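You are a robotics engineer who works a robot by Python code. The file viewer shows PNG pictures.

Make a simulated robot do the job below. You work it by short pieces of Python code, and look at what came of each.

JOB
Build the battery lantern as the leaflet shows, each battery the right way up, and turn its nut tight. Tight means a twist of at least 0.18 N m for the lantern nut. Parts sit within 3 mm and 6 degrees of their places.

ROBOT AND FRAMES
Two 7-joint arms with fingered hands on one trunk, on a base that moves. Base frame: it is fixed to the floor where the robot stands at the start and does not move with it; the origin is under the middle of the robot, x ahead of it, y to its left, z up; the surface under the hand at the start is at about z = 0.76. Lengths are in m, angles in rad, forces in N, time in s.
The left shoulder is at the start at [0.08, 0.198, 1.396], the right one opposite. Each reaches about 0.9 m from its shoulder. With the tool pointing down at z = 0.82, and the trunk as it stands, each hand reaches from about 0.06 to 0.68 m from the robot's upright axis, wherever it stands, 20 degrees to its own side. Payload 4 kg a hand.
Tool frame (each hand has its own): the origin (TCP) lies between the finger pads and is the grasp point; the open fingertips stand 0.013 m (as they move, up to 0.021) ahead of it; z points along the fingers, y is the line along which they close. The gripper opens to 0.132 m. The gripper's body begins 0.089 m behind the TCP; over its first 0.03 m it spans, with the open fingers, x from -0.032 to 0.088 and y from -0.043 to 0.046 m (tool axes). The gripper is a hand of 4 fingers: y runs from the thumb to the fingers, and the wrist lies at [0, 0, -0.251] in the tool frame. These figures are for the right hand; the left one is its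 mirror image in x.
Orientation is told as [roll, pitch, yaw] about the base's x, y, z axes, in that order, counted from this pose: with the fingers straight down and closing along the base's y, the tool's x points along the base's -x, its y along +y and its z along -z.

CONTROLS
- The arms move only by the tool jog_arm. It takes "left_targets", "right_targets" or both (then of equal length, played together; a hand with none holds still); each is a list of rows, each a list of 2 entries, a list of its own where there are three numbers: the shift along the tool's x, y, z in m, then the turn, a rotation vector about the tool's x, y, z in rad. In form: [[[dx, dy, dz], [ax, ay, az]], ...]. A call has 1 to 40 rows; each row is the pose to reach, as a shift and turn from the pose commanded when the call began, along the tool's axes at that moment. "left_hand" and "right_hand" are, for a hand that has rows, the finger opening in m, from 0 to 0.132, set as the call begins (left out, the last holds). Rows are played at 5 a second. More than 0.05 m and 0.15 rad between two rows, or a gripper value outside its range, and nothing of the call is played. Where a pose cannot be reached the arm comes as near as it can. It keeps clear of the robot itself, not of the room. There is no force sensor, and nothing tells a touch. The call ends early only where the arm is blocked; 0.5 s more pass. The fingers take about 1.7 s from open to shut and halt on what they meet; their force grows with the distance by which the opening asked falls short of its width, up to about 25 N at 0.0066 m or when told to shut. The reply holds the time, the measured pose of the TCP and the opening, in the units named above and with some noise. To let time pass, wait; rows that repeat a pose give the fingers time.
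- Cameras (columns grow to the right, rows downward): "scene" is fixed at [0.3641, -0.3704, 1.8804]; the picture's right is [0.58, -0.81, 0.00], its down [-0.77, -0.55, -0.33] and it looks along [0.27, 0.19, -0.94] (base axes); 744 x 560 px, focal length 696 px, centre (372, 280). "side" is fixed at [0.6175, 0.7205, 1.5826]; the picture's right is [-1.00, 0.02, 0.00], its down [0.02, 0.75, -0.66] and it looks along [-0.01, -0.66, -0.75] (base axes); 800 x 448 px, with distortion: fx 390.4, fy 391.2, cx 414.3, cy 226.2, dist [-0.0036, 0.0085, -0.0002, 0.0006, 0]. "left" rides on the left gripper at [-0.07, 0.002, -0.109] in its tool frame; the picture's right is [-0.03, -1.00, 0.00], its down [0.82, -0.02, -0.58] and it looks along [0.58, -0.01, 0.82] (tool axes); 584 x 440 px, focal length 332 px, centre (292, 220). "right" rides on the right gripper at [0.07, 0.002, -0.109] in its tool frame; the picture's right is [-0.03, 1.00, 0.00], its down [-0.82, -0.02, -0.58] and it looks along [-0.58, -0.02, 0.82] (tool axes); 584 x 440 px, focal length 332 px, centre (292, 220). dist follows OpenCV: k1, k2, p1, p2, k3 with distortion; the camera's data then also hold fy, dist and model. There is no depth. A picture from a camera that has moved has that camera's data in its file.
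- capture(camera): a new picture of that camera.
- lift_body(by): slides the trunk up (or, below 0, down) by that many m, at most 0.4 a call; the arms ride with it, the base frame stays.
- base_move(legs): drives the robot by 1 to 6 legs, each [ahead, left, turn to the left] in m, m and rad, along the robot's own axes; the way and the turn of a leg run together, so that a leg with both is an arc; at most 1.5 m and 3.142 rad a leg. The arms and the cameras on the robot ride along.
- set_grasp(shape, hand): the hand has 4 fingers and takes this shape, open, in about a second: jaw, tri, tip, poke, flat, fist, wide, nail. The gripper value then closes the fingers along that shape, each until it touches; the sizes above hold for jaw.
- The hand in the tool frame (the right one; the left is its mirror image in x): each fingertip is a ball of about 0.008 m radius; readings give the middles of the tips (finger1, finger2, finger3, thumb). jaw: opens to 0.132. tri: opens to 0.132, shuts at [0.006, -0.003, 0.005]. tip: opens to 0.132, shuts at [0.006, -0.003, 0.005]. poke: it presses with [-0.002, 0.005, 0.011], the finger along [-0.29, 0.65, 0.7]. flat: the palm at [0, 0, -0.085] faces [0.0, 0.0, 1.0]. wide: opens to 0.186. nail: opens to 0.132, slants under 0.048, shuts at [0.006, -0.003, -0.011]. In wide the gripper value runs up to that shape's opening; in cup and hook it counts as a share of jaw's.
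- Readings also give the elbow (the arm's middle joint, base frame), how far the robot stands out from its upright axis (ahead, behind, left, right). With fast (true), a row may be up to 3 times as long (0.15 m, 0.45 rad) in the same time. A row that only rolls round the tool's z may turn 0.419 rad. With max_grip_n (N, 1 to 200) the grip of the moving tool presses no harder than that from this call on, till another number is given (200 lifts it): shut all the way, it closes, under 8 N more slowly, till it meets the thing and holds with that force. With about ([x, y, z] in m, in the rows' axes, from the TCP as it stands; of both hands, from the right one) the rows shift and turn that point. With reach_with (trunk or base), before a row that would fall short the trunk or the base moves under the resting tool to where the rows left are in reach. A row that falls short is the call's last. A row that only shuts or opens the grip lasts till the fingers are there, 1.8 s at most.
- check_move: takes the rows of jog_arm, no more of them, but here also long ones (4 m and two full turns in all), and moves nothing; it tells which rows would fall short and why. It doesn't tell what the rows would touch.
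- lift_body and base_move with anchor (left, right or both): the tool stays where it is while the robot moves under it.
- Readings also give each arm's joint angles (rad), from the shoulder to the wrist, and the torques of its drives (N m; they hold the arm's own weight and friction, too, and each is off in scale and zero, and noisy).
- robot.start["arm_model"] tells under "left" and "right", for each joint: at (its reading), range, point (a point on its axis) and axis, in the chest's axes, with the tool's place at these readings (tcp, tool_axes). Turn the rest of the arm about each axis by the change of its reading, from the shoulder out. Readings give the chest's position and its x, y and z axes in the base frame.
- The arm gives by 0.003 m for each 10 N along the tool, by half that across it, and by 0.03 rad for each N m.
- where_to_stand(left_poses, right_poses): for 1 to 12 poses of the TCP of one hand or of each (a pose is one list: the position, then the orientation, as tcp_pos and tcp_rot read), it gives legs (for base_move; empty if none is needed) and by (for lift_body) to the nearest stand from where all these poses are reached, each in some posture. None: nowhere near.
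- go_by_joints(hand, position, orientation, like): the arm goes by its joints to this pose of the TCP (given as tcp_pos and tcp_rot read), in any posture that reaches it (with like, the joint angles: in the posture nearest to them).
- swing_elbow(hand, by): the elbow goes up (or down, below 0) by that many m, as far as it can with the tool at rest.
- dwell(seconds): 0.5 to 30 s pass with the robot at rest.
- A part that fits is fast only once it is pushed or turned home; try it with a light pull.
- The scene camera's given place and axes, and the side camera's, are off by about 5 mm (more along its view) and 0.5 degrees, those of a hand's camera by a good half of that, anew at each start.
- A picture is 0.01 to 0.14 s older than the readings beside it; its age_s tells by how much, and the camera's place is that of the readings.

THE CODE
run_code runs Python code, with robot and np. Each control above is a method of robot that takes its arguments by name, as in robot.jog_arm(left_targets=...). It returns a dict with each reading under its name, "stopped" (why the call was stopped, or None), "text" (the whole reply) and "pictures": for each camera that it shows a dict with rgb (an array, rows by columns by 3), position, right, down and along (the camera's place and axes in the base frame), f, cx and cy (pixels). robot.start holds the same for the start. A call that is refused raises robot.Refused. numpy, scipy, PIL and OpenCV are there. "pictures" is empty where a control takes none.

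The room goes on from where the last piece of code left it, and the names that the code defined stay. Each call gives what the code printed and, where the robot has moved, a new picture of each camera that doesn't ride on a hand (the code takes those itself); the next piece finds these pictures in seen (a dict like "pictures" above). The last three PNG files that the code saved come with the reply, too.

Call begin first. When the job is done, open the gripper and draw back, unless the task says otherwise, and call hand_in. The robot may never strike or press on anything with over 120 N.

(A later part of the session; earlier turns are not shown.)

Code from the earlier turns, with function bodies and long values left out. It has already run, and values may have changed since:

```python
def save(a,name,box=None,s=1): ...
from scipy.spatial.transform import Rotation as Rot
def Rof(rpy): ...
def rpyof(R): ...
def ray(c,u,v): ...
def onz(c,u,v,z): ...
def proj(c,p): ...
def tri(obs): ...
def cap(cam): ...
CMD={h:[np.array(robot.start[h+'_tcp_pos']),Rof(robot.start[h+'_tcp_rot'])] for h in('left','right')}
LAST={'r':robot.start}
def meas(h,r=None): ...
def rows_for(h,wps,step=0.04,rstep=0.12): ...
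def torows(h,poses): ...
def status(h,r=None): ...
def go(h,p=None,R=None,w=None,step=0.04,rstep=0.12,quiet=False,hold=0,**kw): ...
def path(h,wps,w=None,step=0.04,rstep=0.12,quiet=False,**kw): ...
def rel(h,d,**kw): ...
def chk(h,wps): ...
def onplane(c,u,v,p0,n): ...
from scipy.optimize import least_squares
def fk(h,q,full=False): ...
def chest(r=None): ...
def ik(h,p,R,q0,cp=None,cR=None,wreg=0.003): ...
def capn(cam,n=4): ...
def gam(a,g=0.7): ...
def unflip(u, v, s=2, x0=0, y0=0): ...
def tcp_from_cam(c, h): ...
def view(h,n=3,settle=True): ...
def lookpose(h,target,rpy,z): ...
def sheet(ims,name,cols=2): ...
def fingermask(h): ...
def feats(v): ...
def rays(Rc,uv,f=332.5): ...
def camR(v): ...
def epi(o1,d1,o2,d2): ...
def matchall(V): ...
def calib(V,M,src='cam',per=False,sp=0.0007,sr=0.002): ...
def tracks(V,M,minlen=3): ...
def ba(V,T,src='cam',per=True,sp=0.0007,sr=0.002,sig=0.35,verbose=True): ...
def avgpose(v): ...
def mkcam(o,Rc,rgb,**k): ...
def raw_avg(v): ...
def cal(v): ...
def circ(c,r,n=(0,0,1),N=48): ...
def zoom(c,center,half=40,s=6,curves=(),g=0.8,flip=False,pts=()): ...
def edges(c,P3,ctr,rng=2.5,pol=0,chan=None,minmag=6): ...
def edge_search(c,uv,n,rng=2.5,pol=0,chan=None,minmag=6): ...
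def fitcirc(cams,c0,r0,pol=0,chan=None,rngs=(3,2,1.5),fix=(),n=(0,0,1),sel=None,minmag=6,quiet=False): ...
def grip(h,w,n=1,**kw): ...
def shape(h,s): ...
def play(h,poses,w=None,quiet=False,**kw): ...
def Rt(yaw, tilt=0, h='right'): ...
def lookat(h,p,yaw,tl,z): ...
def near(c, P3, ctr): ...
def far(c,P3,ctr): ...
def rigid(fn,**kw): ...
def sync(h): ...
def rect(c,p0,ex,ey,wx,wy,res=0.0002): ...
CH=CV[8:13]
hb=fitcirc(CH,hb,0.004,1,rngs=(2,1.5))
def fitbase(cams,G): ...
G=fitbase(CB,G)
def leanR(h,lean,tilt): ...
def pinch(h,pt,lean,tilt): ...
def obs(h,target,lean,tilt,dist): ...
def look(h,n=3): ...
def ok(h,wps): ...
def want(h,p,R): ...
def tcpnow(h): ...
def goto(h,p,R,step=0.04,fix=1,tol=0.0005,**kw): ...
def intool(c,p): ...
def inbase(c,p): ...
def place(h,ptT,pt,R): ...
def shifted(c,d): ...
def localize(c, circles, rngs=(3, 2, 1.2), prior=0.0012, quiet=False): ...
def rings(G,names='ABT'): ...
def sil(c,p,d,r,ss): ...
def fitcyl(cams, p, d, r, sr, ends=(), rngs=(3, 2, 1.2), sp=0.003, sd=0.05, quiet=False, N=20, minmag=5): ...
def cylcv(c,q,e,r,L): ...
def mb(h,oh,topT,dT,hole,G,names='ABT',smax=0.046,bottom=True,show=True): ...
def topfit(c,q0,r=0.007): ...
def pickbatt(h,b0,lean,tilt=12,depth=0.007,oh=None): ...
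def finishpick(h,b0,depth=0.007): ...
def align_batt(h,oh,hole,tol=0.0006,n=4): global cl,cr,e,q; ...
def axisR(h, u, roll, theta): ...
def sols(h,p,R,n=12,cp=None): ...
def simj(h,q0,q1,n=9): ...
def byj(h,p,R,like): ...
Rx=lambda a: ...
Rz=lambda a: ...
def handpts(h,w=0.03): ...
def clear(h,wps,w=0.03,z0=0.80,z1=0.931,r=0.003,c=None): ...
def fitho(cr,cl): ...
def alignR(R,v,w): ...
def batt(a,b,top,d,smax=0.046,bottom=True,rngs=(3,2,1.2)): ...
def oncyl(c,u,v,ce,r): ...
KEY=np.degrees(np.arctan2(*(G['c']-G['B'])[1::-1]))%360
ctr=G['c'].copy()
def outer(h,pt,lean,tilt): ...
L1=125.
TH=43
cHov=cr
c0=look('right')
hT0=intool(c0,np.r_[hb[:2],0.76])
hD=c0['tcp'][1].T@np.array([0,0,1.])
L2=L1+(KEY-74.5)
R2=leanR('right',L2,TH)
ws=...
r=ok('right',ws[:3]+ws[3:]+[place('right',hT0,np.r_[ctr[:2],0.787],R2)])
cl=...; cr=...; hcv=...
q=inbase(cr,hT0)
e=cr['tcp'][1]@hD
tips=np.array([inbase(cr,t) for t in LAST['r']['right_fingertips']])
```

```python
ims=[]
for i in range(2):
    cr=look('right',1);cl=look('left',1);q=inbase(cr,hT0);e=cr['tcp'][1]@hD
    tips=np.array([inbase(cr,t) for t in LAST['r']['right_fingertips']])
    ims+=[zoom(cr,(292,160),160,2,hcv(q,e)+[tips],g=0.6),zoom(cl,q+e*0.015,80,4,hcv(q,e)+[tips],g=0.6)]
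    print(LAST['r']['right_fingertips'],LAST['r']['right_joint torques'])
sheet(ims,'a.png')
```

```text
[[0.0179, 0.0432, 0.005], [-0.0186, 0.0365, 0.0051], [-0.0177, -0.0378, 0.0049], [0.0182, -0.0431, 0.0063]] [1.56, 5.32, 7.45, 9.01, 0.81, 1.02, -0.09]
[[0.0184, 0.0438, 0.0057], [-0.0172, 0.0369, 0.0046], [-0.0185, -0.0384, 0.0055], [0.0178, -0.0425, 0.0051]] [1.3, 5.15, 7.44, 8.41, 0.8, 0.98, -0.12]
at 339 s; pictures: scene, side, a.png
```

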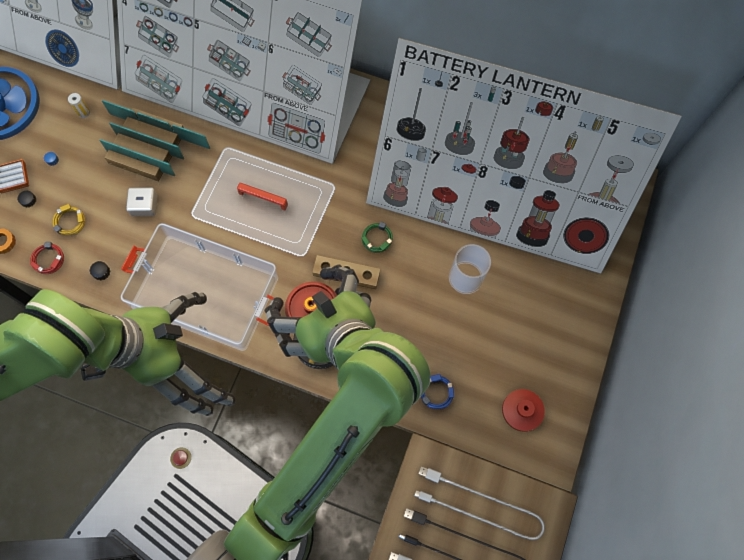

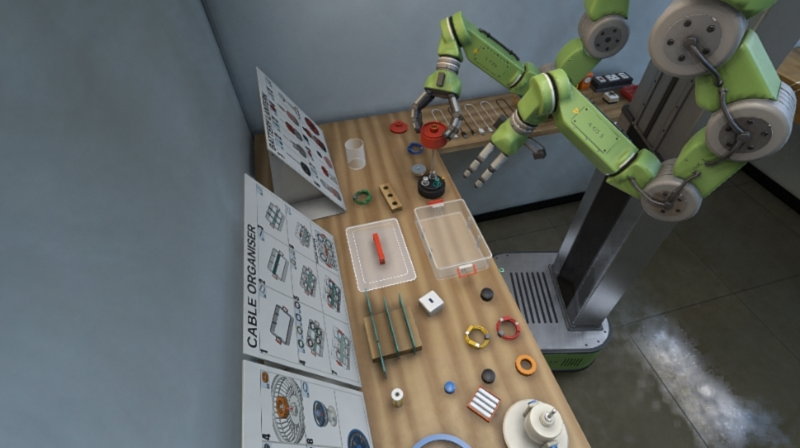

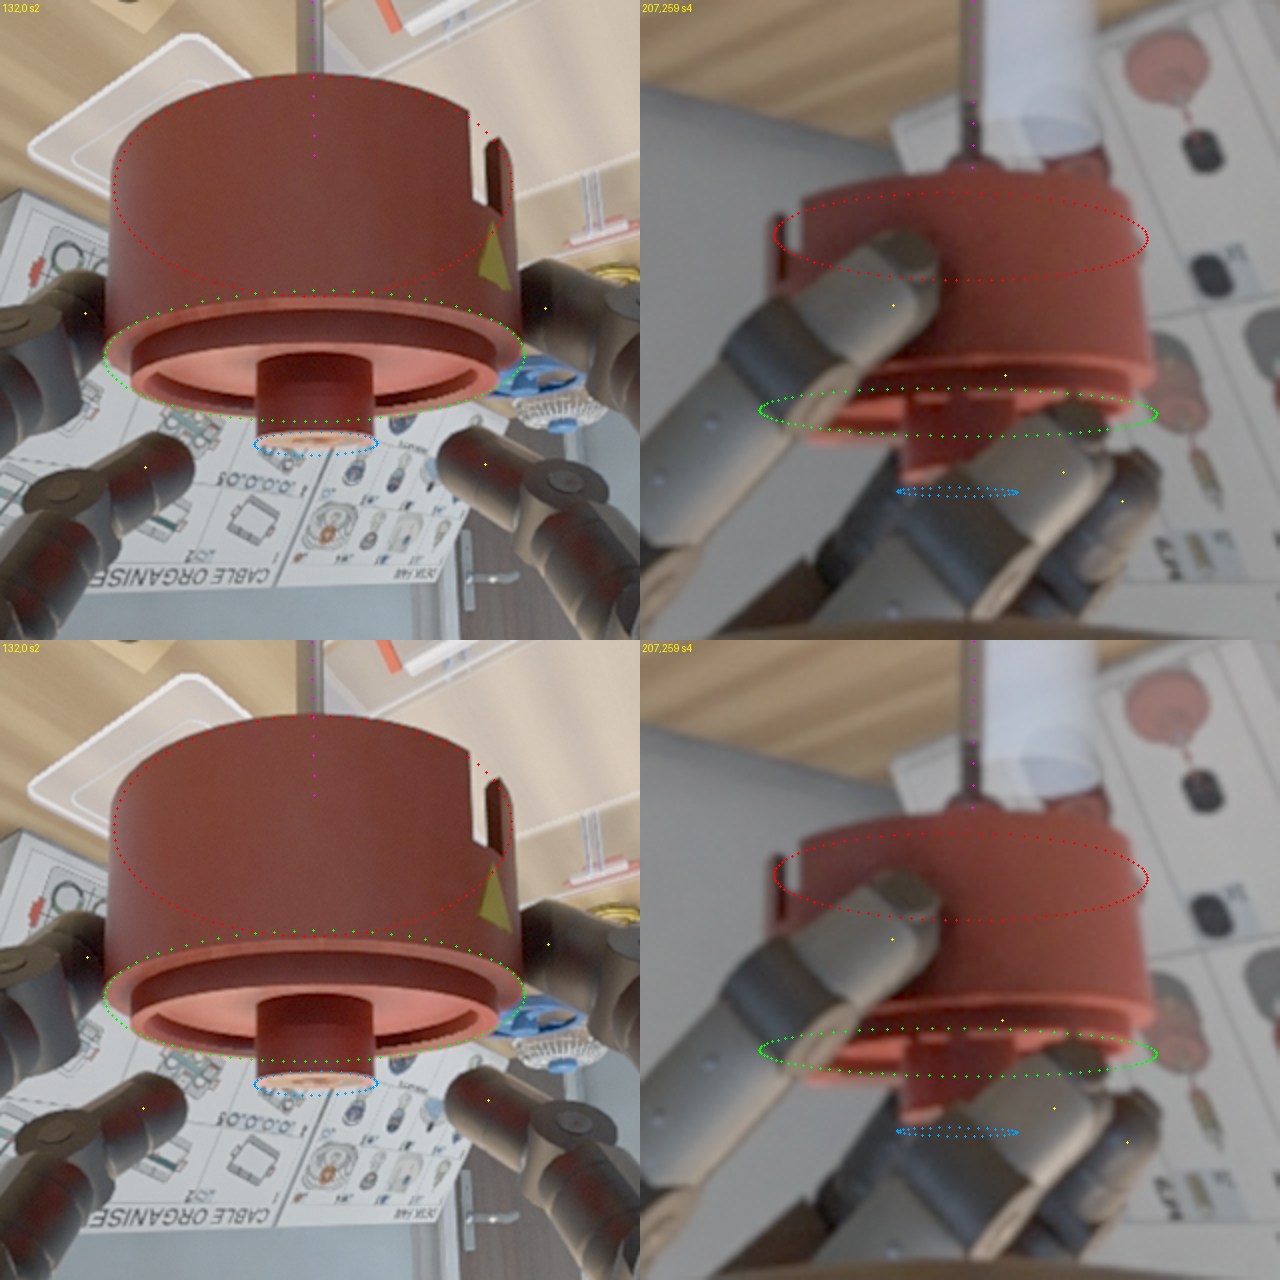

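```python
def frame(e):
    a=np.cross([0,1,0],e);a/=np.linalg.norm(a);return a,np.cross(e,a)
def fitrev(cams,q,e,circles,sils,rngs=(8,5,3,2,1.2),sp=0.004,sd=0.1,quiet=False,minmag=5,N=64,mask=None):
    # circles: (h,r,mode,cam indices); sils: (h0,h1,r,cam indices)
    q=np.array(q,float);e=np.array(e,float);a0,b0=frame(e);x=np.zeros(5);t=np.arange(N)*2*np.pi/N
    def pd(x):
        d=e+x[3]*a0+x[4]*b0;return q+x[:3],d/np.linalg.norm(d)
    def model(x):
        p,d=pd(x);a,b=frame(d);o=[]
        for h,r,mode,ks in circles:
            for k in ks:o.append((k,p+h*d+r*(np.outer(np.cos(t),a)+np.outer(np.sin(t),b)),mode,p+h*d,r))
        for h0,h1,r,ks in sils:
            for k in ks:
                for P3 in sil(cams[k],p,d,r,np.linspace(h0,h1,12)):o.append((k,P3,'sil',None,r))
        return o
    for rng in rngs:
        E=[];p,d=pd(x)
        for k,P3,mode,ce,r in model(x):
            c=cams[k]
            if mode=='sil':
                uv=proj(c,P3);tt=uv[-1]-uv[0];n=np.tile(np.array([tt[1],-tt[0]])/np.linalg.norm(tt),(len(uv),1));ee,n,kk=edge_search(c,uv,n,rng,0,None,minmag)
            else:
                ee,n,kk=edges(c,P3,ce,rng,0,None,minmag);v=c['position']-ce;v-=d*(v@d);L=np.linalg.norm(v);cs=(P3-ce)@v/L/r
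                if mode=='near':kk&=cs>r/L+0.1
                if mode=='far':kk&=cs<-0.1
            if mask is not None: kk&=mask(k,ee)
            E.append((ee,n,kk))
        def f(y): return np.r_[np.concatenate([((proj(cams[m[0]],m[1])-ee)*n).sum(1)[kk] for m,(ee,n,kk) in zip(model(y),E)]),y[:3]/sp*0.4,y[3:]/sd*0.4]
        s=least_squares(f,x,loss='cauchy',f_scale=max(0.5,rng/4),x_scale=[1e-3]*3+[.02]*2);x=s.x
    p,d=pd(x)
    if not quiet: print('rev',np.round(p*1000,2),np.round(d,3),'n',len(s.fun),'med',round(float(np.median(abs(s.fun))),2))
    return p,d
def hfit(cams,q,e,**k):
    ks=list(range(len(cams)))
    return fitrev(cams,q,e,[(0,.037,'near',ks),(.032,.037,'near',ks),(.0375,.033,'far',ks),(.045,.011,'all',ks)],[(0.002,.03,.037,ks),(.039,.044,.011,ks)],**k)
print('check on table',hfit([c0],np.r_[hb[:2],0.76],[0,0,1]))
cr=look('right');cl=look('left');q=inbase(cr,hT0);e=cr['tcp'][1]@hD
a=hfit([cr],q,e);b=hfit([cl],q+[0,0,-0.003],e+[-0.03,0.06,0])
def hcv(q,e): return [circ(q,.037,e,90),circ(q+e*.032,.037,e,90),circ(q+e*.045,.011,e,40),np.linspace(G['c'],np.r_[G['c'][:2],0.93],30),circ(q+e*.0375,.033,e,90)]
sheet([zoom(cr,(292,160),160,2.5,hcv(*a),g=0.6),zoom(cl,q+e*0.015,80,5,hcv(*a),g=0.6),zoom(cr,(292,160),160,2.5,hcv(*b),g=0.6),zoom(cl,q+e*0.015,80,5,hcv(*b),g=0.6)],'a.png')
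```

```text
rev [ 756.91 -433.97  760.13] [-0.007  0.009  1.   ] n 139 med 0.16
check on table (array([ 0.7569, -0.434 ,  0.7601]), array([-0.0068,  0.0094,  0.9999]))
rev [ 550.72 -153.8   944.06] [0.021 0.047 0.999] n 152 med 0.35
rev [ 551.33 -155.08  940.58] [0.072 0.062 0.995] n 92 med 0.3
at 340 s; pictures: scene, side, a.png
```

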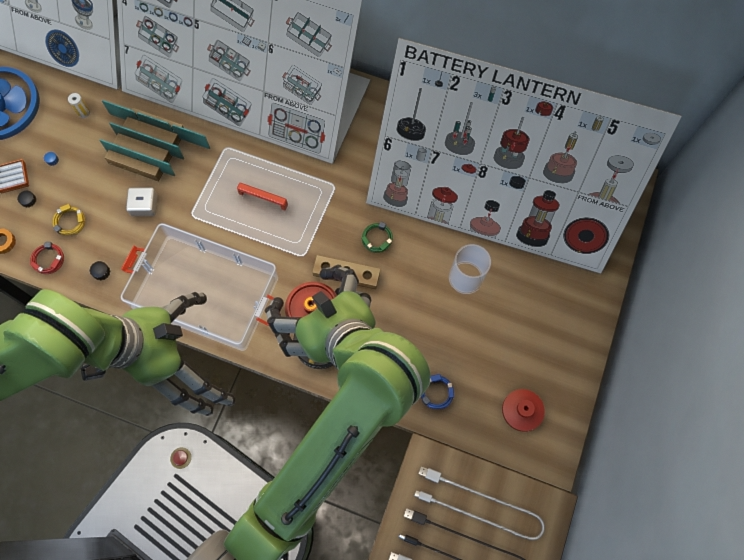

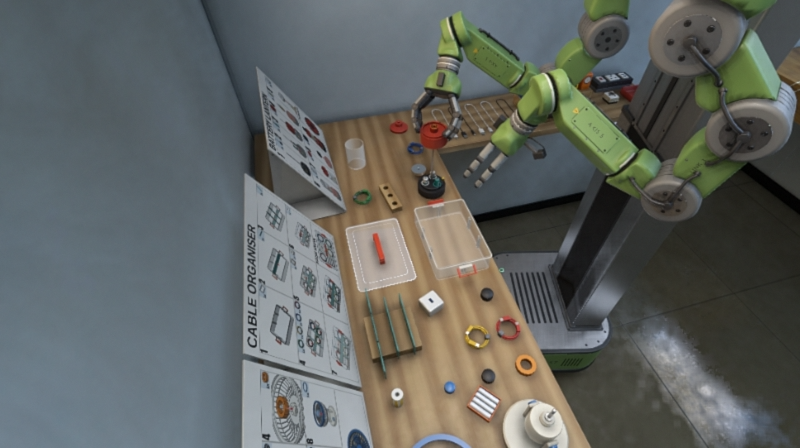

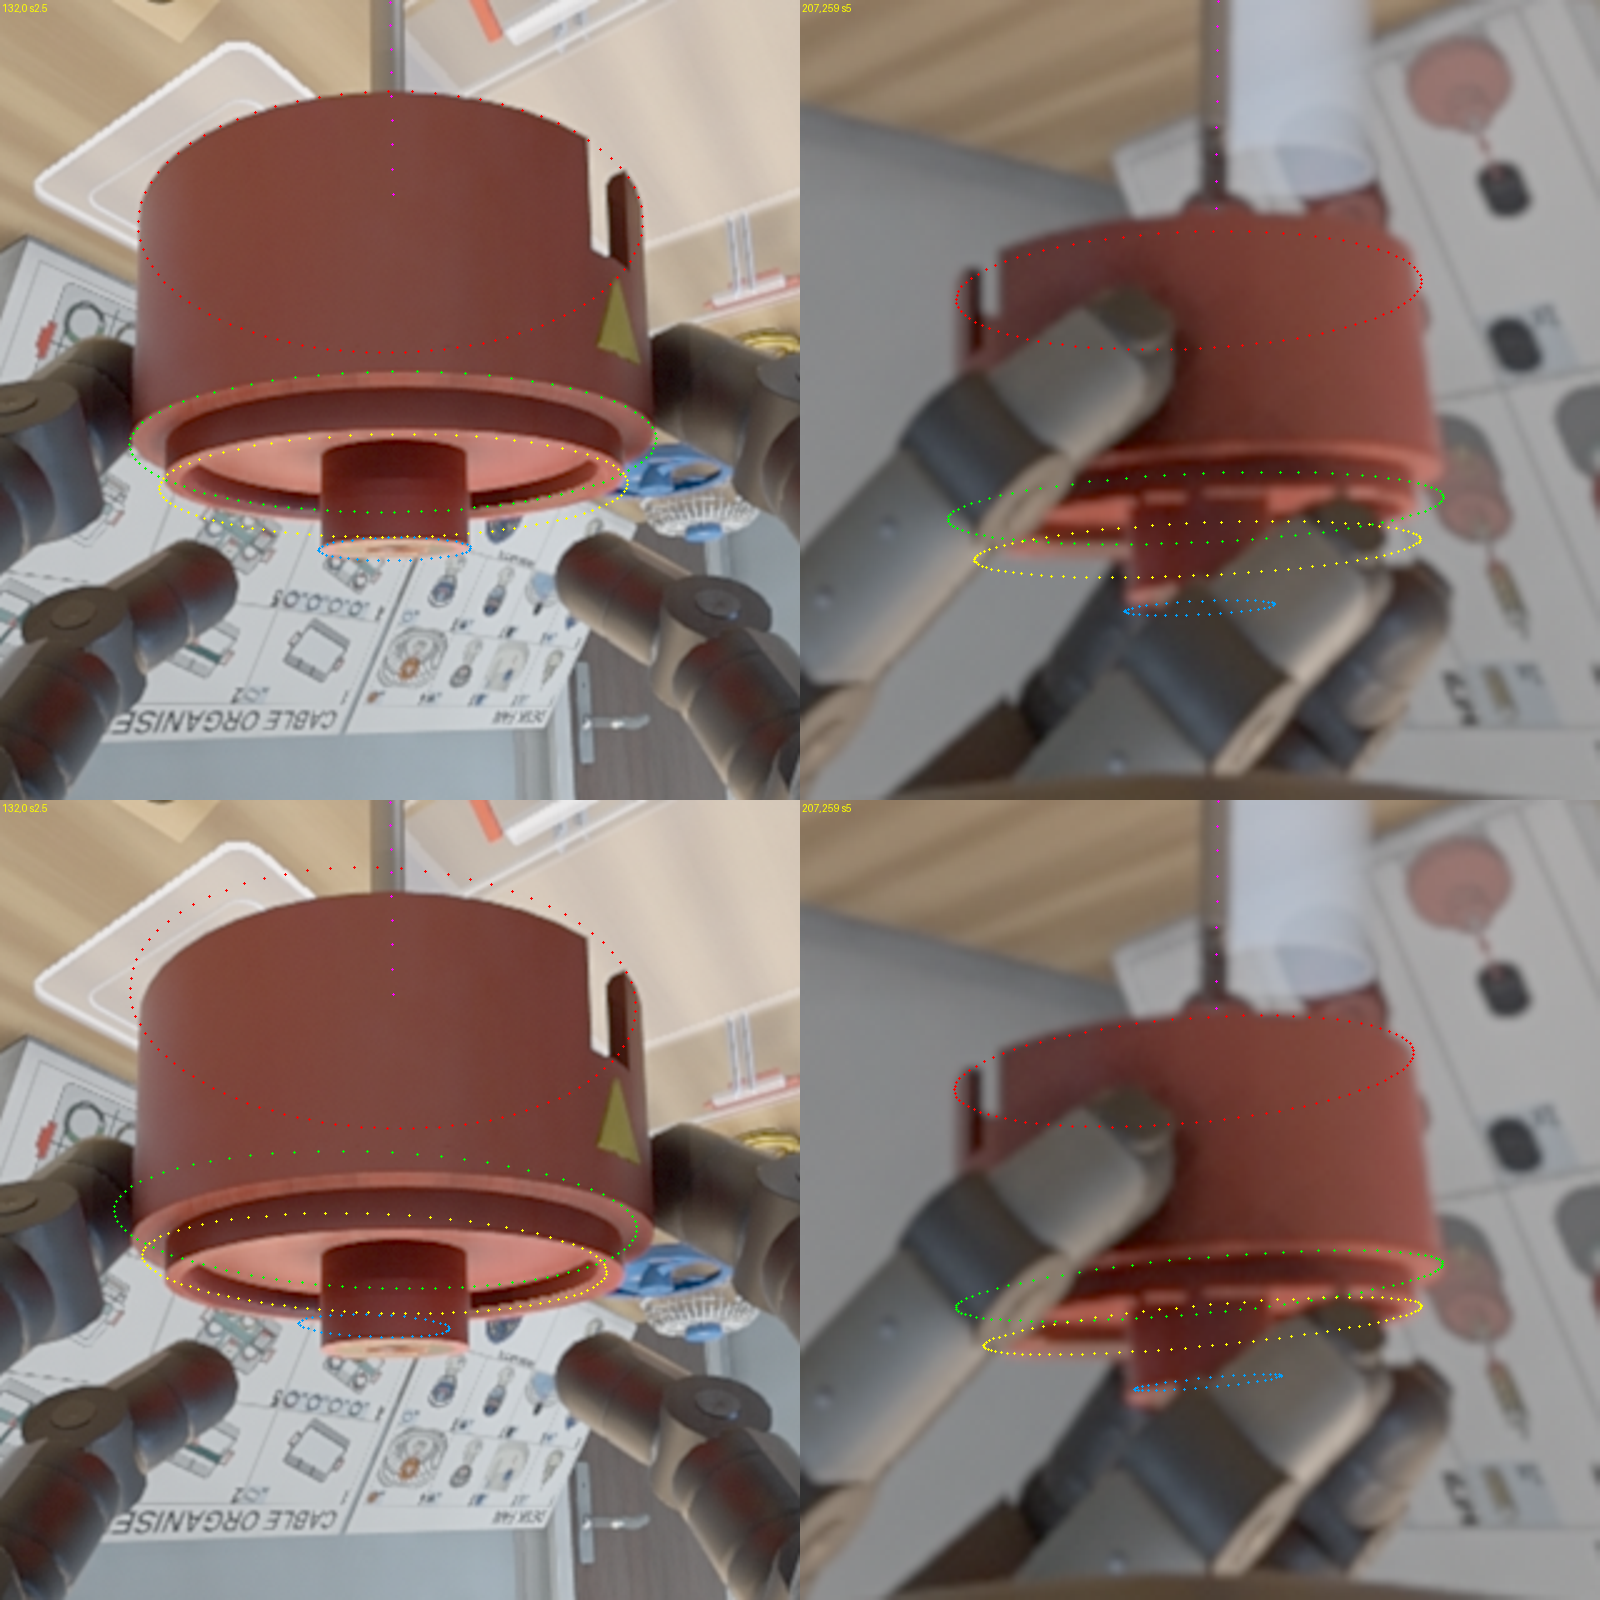

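```python
p0=np.array([0.7569,-0.434,0.7601]);e0=np.array([0,0,1.])
for nm,h,r,sel in[('bot',0,.037,near),('sh',.032,.037,near),('rimnear',.036,.033,near),('rimfar',.036,.033,far),('boss',.045,.011,None)]:
    print(nm,end=' ');x=fitcirc([c0],p0+[0,0,h],r,0,rngs=(4,3,2,1.2),fix=(0,1),sel=sel,minmag=3)
    x=fitcirc([cHov]+CH,np.r_[hb[:2],0.76+h],r,0,rngs=(2,1.2),fix=(0,1),sel=sel,minmag=3)
def hcv(q,e): return [circ(q,.037,e,90),circ(q+e*.032,.037,e,90),circ(q+e*.045,.011,e,40),np.linspace(G['c'],np.r_[G['c'][:2],0.93],30),circ(q+e*.036,.033,e,90)]
save(zoom(c0,(292,150),150,4,hcv(p0,e0),g=0.5),'a.png')
```

```text
bot circle [ 756.9  -434.    759.65   36.98] n 18 med 0.07
circle [ 758.18 -434.43  759.44   37.04] n 108 med 0.11
sh circle [ 756.9  -434.    791.46   36.92] n 23 med 0.18
circle [ 758.18 -434.43  791.4    37.26] n 100 med 0.2
rimnear circle [ 756.9 -434.   796.3   32.7] n 18 med 0.2
circle [ 758.18 -434.43  796.2    33.01] n 130 med 0.17
rimfar circle [ 756.9  -434.    795.95   33.11] n 21 med 0.16
circle [ 758.18 -434.43  796.03   33.09] n 90 med 0.36
boss circle [ 756.9  -434.    805.17   10.85] n 46 med 0.12
circle [ 758.18 -434.43  805.25   10.94] n 235 med 0.17
at 340 s; pictures: a.png
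```

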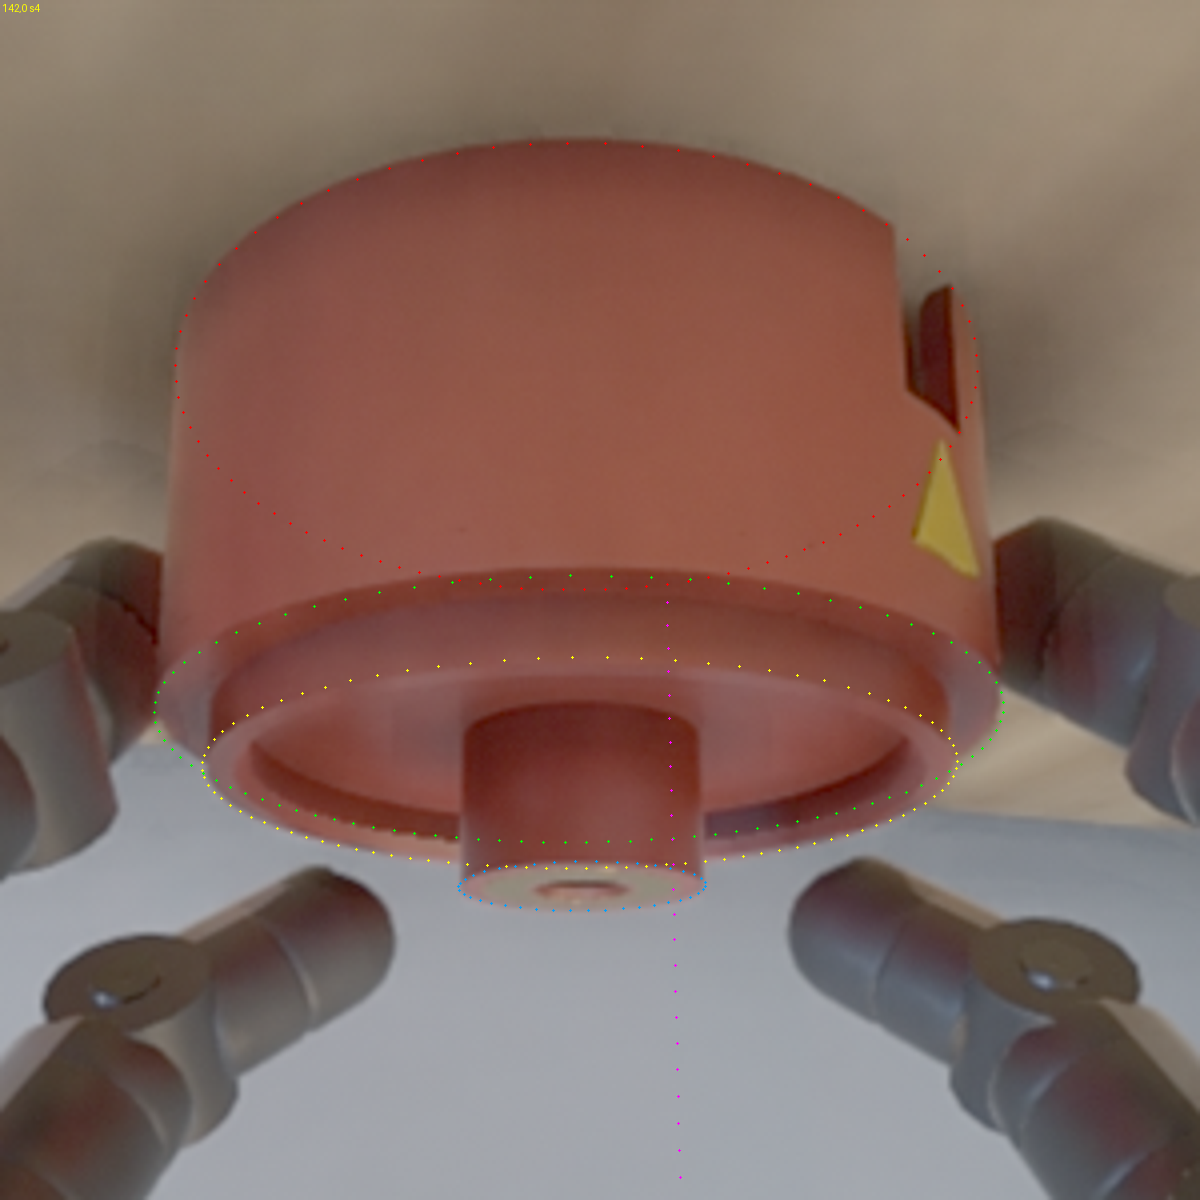

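```python
def hfit(cams,q,e,**k):
    ks=list(range(len(cams)))
    return fitrev(cams,q,e,[(0,.037,'near',ks),(.0318,.037,'near',ks),(.0365,.033,'all',ks),(.0456,.0109,'all',ks)],[(0.002,.03,.037,ks),(.039,.044,.0109,ks)],**k)
def hcv(q,e): return [circ(q,.037,e,90),circ(q+e*.0318,.037,e,90),circ(q+e*.0456,.011,e,40),np.linspace(G['c'],np.r_[G['c'][:2],0.93],30),circ(q+e*.0365,.033,e,90)]
print(hfit([c0],p0,e0))
a=hfit([cr],*a,rngs=(5,3,2,1.2));b=hfit([cl],a[0]+[0,0,-0.003],a[1],rngs=(3,2,1.2))
cl2=localize(cl,rings(G))
sheet([zoom(cr,(292,160),160,2.5,hcv(*a),g=0.6),zoom(cl,q+e*0.015,80,5,hcv(*a),g=0.6),zoom(cr,(292,160),160,2.5,hcv(*b),g=0.6),zoom(cl,q+e*0.015,80,5,hcv(*b),g=0.6)],'a.png')
save(zoom(cl,G['c'],50,8,[circ(G[k],0.0118) for k in 'ABT']+[circ(np.r_[ctr[:2],.76],.042)]),'b.png')
```

```text
rev [ 756.95 -434.03  759.52] [ 0.002 -0.004  1.   ] n 195 med 0.16
(array([ 0.7569, -0.434 ,  0.7595]), array([ 0.0018, -0.0037,  1.    ]))
rev [ 550.65 -153.77  943.14] [0.031 0.07  0.997] n 199 med 0.22
rev [ 552.97 -156.04  939.95] [0.046 0.054 0.997] n 118 med 0.25
loc left [ 0.36  0.24 -0.21] n 219 med 0.17
at 340 s; pictures: a.png, b.png
```

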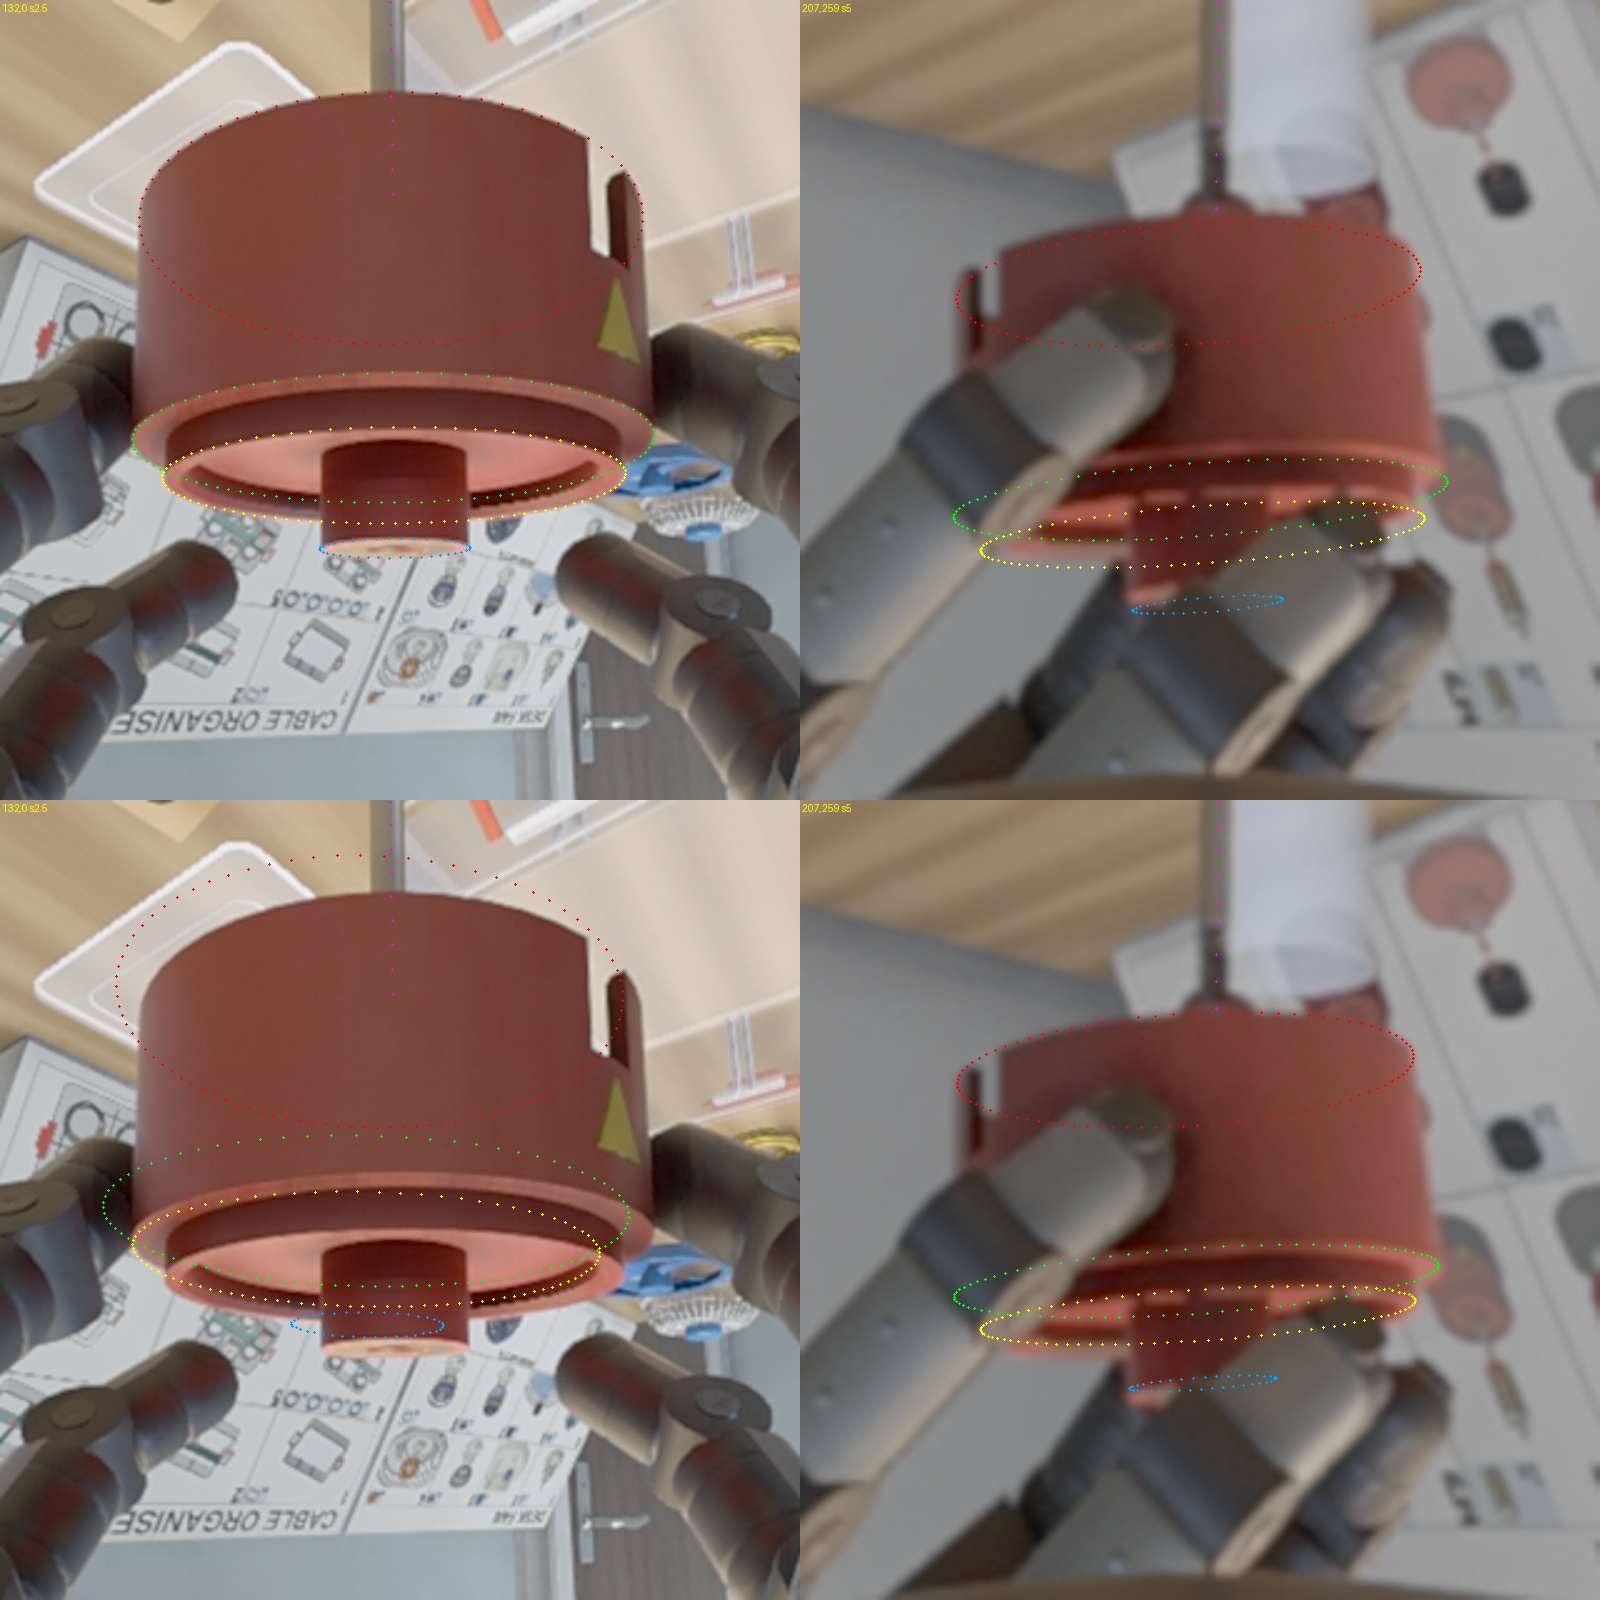

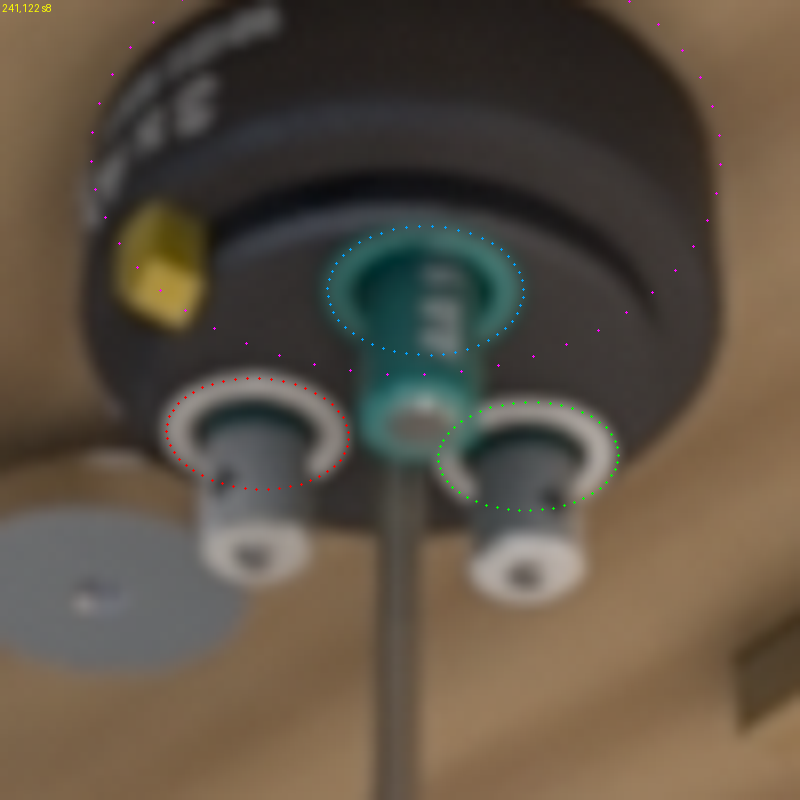

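```python
ROD=G['c'][:2].copy()
def rodloc(c,z0,z1,rod=None,quiet=False):
    # sideways shift of the camera that puts the rod's two edges where they are seen
    rod=ROD if rod is None else rod
    v=np.r_[rod-c['position'][:2],0];v/=np.linalg.norm(v);t=np.array([-v[1],v[0],0]);dl=0
    for rng in(4,2.5,1.5):
        s=shifted(c,t*dl);ms=[]
        for P3 in sil(s,np.r_[rod,0.],np.array([0,0,1.]),0.003,np.linspace(z0,z1,25)):
            uv=proj(s,P3);n=proj(s,P3+t*0.001)-uv;sc=np.linalg.norm(n,axis=1);n/=sc[:,None]
            ee,n,k=edge_search(s,uv,n,min(rng,0.0028*1000*sc.mean()),0,None,6)
            if k.sum()>3: ms.append(np.median((((ee-uv)*n).sum(1)/sc)[k]))
        if ms: dl-=np.mean(ms)/1000
    if not quiet: print('rod',c.get('h'),round(dl*1000,2),np.round(ms,2))
    s=shifted(c,t*dl)
    if 'tcp' in c: s['tcp']=(c['tcp'][0]+t*dl,c['tcp'][1])
    return s,t
def measure(h,oh,fitf,pT,dT,hq,zr_own,zr_obs,cvf=None,views=((160,2.2),(80,4.4)),dz=0.0,rngs=(4,3,2,1.2)):
    a=look(h);b=look(oh);a,ta=rodloc(a,*zr_own);b,tb=rodloc(b,*zr_obs)
    qa,ea=fitf([a],inbase(a,pT),a['tcp'][1]@dT,rngs=rngs);qb,eb=fitf([b],qa+[0,0,dz],ea,rngs=(3,2,1.2),sp=0.002,sd=0.02)
    Mx=np.array([ta[:2],tb[:2]])
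    off=np.linalg.solve(Mx,[ta[:2]@((qa+ea*hq)[:2]-ROD),tb[:2]@((qb+eb*hq)[:2]-ROD)])
    tl=np.linalg.solve(Mx,[ta@ea,tb@eb])
    print('offset mm',np.round(off*1000,2),'tilt',np.round(tl,3),'| own only',np.round(((qa+ea*hq)[:2]-ROD)*1000,2),np.round(ea[:2],3),'z',round(qa[2],4),round(qb[2],4))
    if cvf: sheet([zoom(a,qa+ea*0.015,*views[0],cvf(qa,ea),g=0.6),zoom(b,qb+eb*0.015,*views[1],cvf(qb,eb),g=0.6)],'a.png')
    return dict(off=off,tl=tl,q=qa,e=ea,a=a,b=b,qb=qb,eb=eb,pT=intool(a,qa),dT=a['tcp'][1].T@ea,hq=hq)
def correct(h,m,gain=1.0,tg=1.0,dz=0.0,tl=None,off=None,yaw=0.0):
    tl=m['tl'] if tl is None else np.array(tl);off=m['off'] if off is None else np.array(off)
    dR=Rot.from_rotvec([0,0,yaw]).as_matrix()@Rot.from_rotvec(np.cross(np.r_[tl*tg,1],[0,0,1])).as_matrix()
    pt=m['pT']+m['dT']*m['hq'];p,R=CMD[h];w=p+R@pt+np.r_[-off*gain,dz]
    go(h,w-dR@R@pt,dR@R,step=0.004,rstep=0.025,quiet=True)
m=dict(off=(a[0]+a[1]*0.03)[:2]-ROD,tl=a[1][:2],pT=intool(cr,a[0]),dT=cr['tcp'][1].T@a[1],hq=0.03)
correct('right',m)
m=measure('right','left',hfit,m['pT'],m['dT'],0.03,(0.885,0.905),(0.86,0.91),hcv,dz=-0.001)
```

```text
rod right 1.07 [ 0.06 -0.06]
rod left 0.46 [ 0.23 -0.23]
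rev [ 550.99 -149.06  943.38] [-0.    0.01  1.  ] n 194 med 0.23
rev [ 547.81 -147.6   941.82] [0.026 0.009 1.   ] n 109 med 0.2
offset mm [-0.99  0.83] tilt [0.005 0.024] | own only [-0.93  0.97] [-0.    0.01] z 0.9434 0.9418
at 343 s; pictures: scene, side, a.png
```

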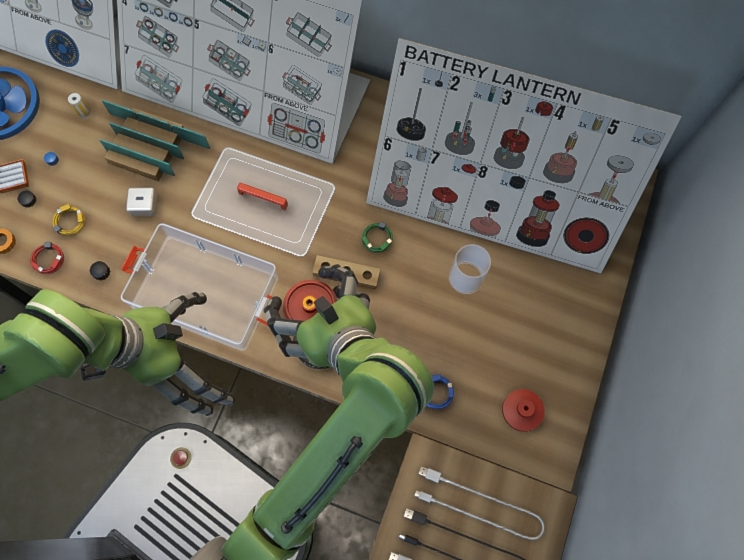

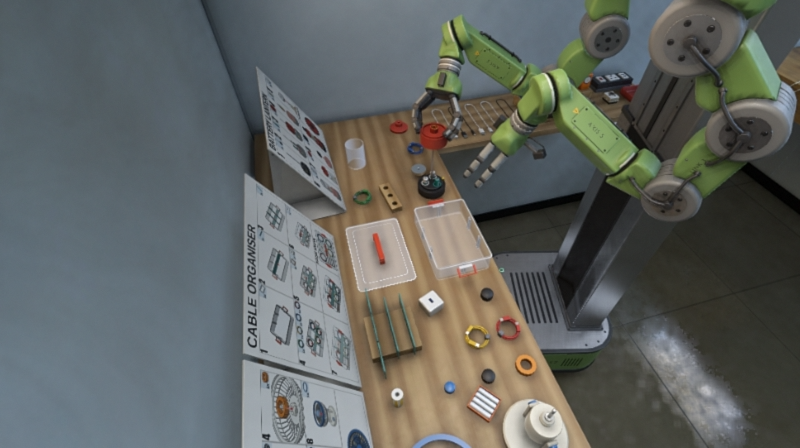

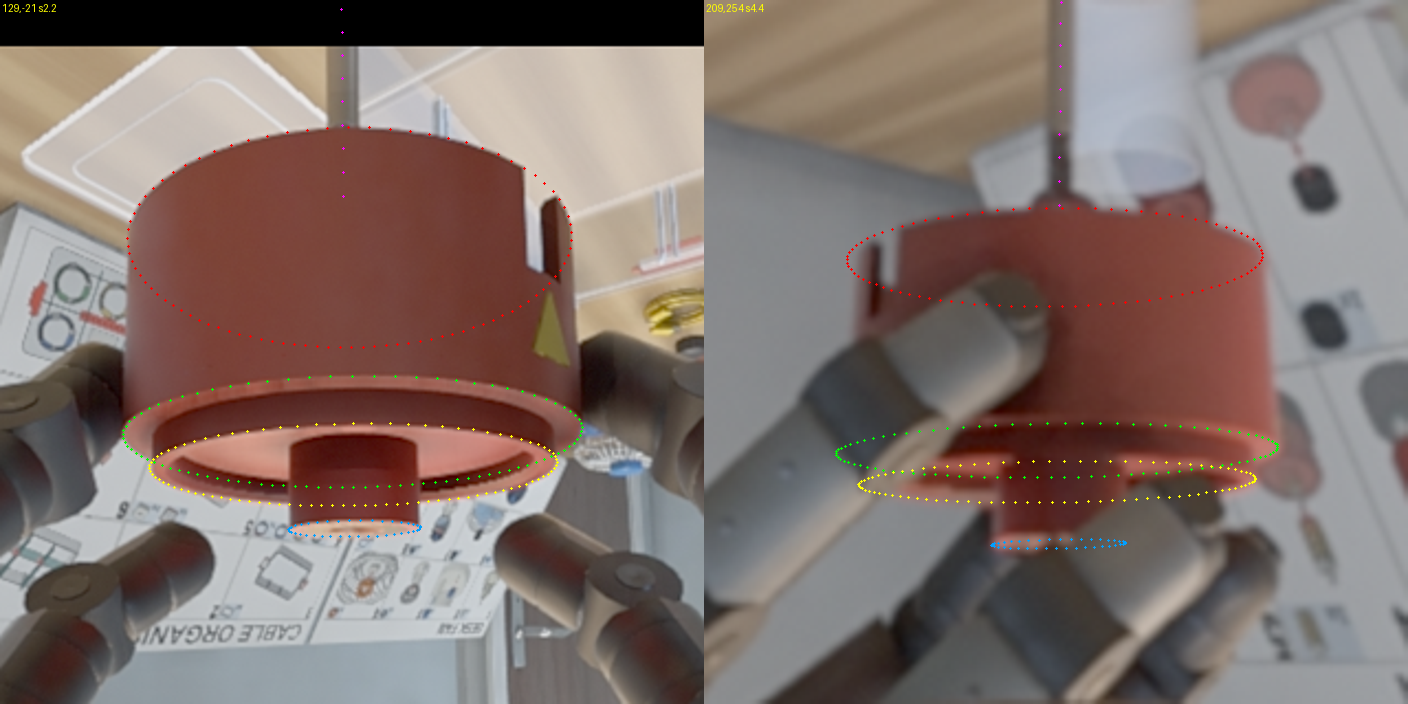

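```python
correct('right',m,tl=[0.003,0.015],dz=-0.009)
m=measure('right','left',hfit,m['pT'],m['dT'],0.03,(0.878,0.898),(0.86,0.91),hcv,dz=-0.001)
for i in range(3):
    if np.linalg.norm(m['off'])<0.0004: break
    correct('right',m,gain=0.75,tg=0)
    m=measure('right','left',hfit,m['pT'],m['dT'],0.03,(0.878,0.898),(0.86,0.91),hcv,dz=-0.001)
```

```text
rod right 0.22 [ 0.1 -0.1]
rod left 0.45 [ 0.21 -0.21]
rev [ 552.61 -148.44  934.99] [-0.007 -0.003  1.   ] n 193 med 0.27
rev [ 554.67 -150.11  932.79] [-0.016  0.002  1.   ] n 129 med 0.19
offset mm [0.4  0.97] tilt [-0.007 -0.003] | own only [0.49 1.2 ] [-0.007 -0.003] z 0.935 0.9328
rod right 0.0 [ 0.13 -0.13]
rod left 0.48 [ 0.21 -0.21]
rev [ 552.91 -148.24  934.63] [-0.004  0.004  1.   ] n 192 med 0.28
rev [ 555.02 -150.88  932.75] [-0.005  0.002  1.   ] n 117 med 0.16
offset mm [0.47 0.6 ] tilt [-0.005  0.002] | own only [0.87 1.6 ] [-0.004  0.004] z 0.9346 0.9328
rod right -0.34 [ 0.07 -0.07]
rod left 0.46 [ 0.22 -0.23]
rev [ 552.35 -150.61  934.11] [-0.004  0.005  1.   ] n 198 med 0.3
rev [ 554.96 -151.58  932.43] [-0.016  0.012  1.   ] n 123 med 0.2
offset mm [ 0.56 -0.12] tilt [-0.004  0.004] | own only [ 0.32 -0.72] [-0.004  0.005] z 0.9341 0.9324
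rod right 0.4 [ 0.1 -0.1]
rod left 0.46 [ 0.23 -0.23]
rev [ 551.99 -150.01  934.83] [-0.001  0.007  1.   ] n 194 med 0.26
rev [ 554.43 -151.53  932.82] [-0.015  0.015  1.   ] n 136 med 0.23
offset mm [ 0.1 -0. ] tilt [-0.001  0.006] | own only [ 0.07 -0.08] [-0.001  0.007] z 0.9348 0.9328
at 350 s; pictures: scene, side, a.png
```

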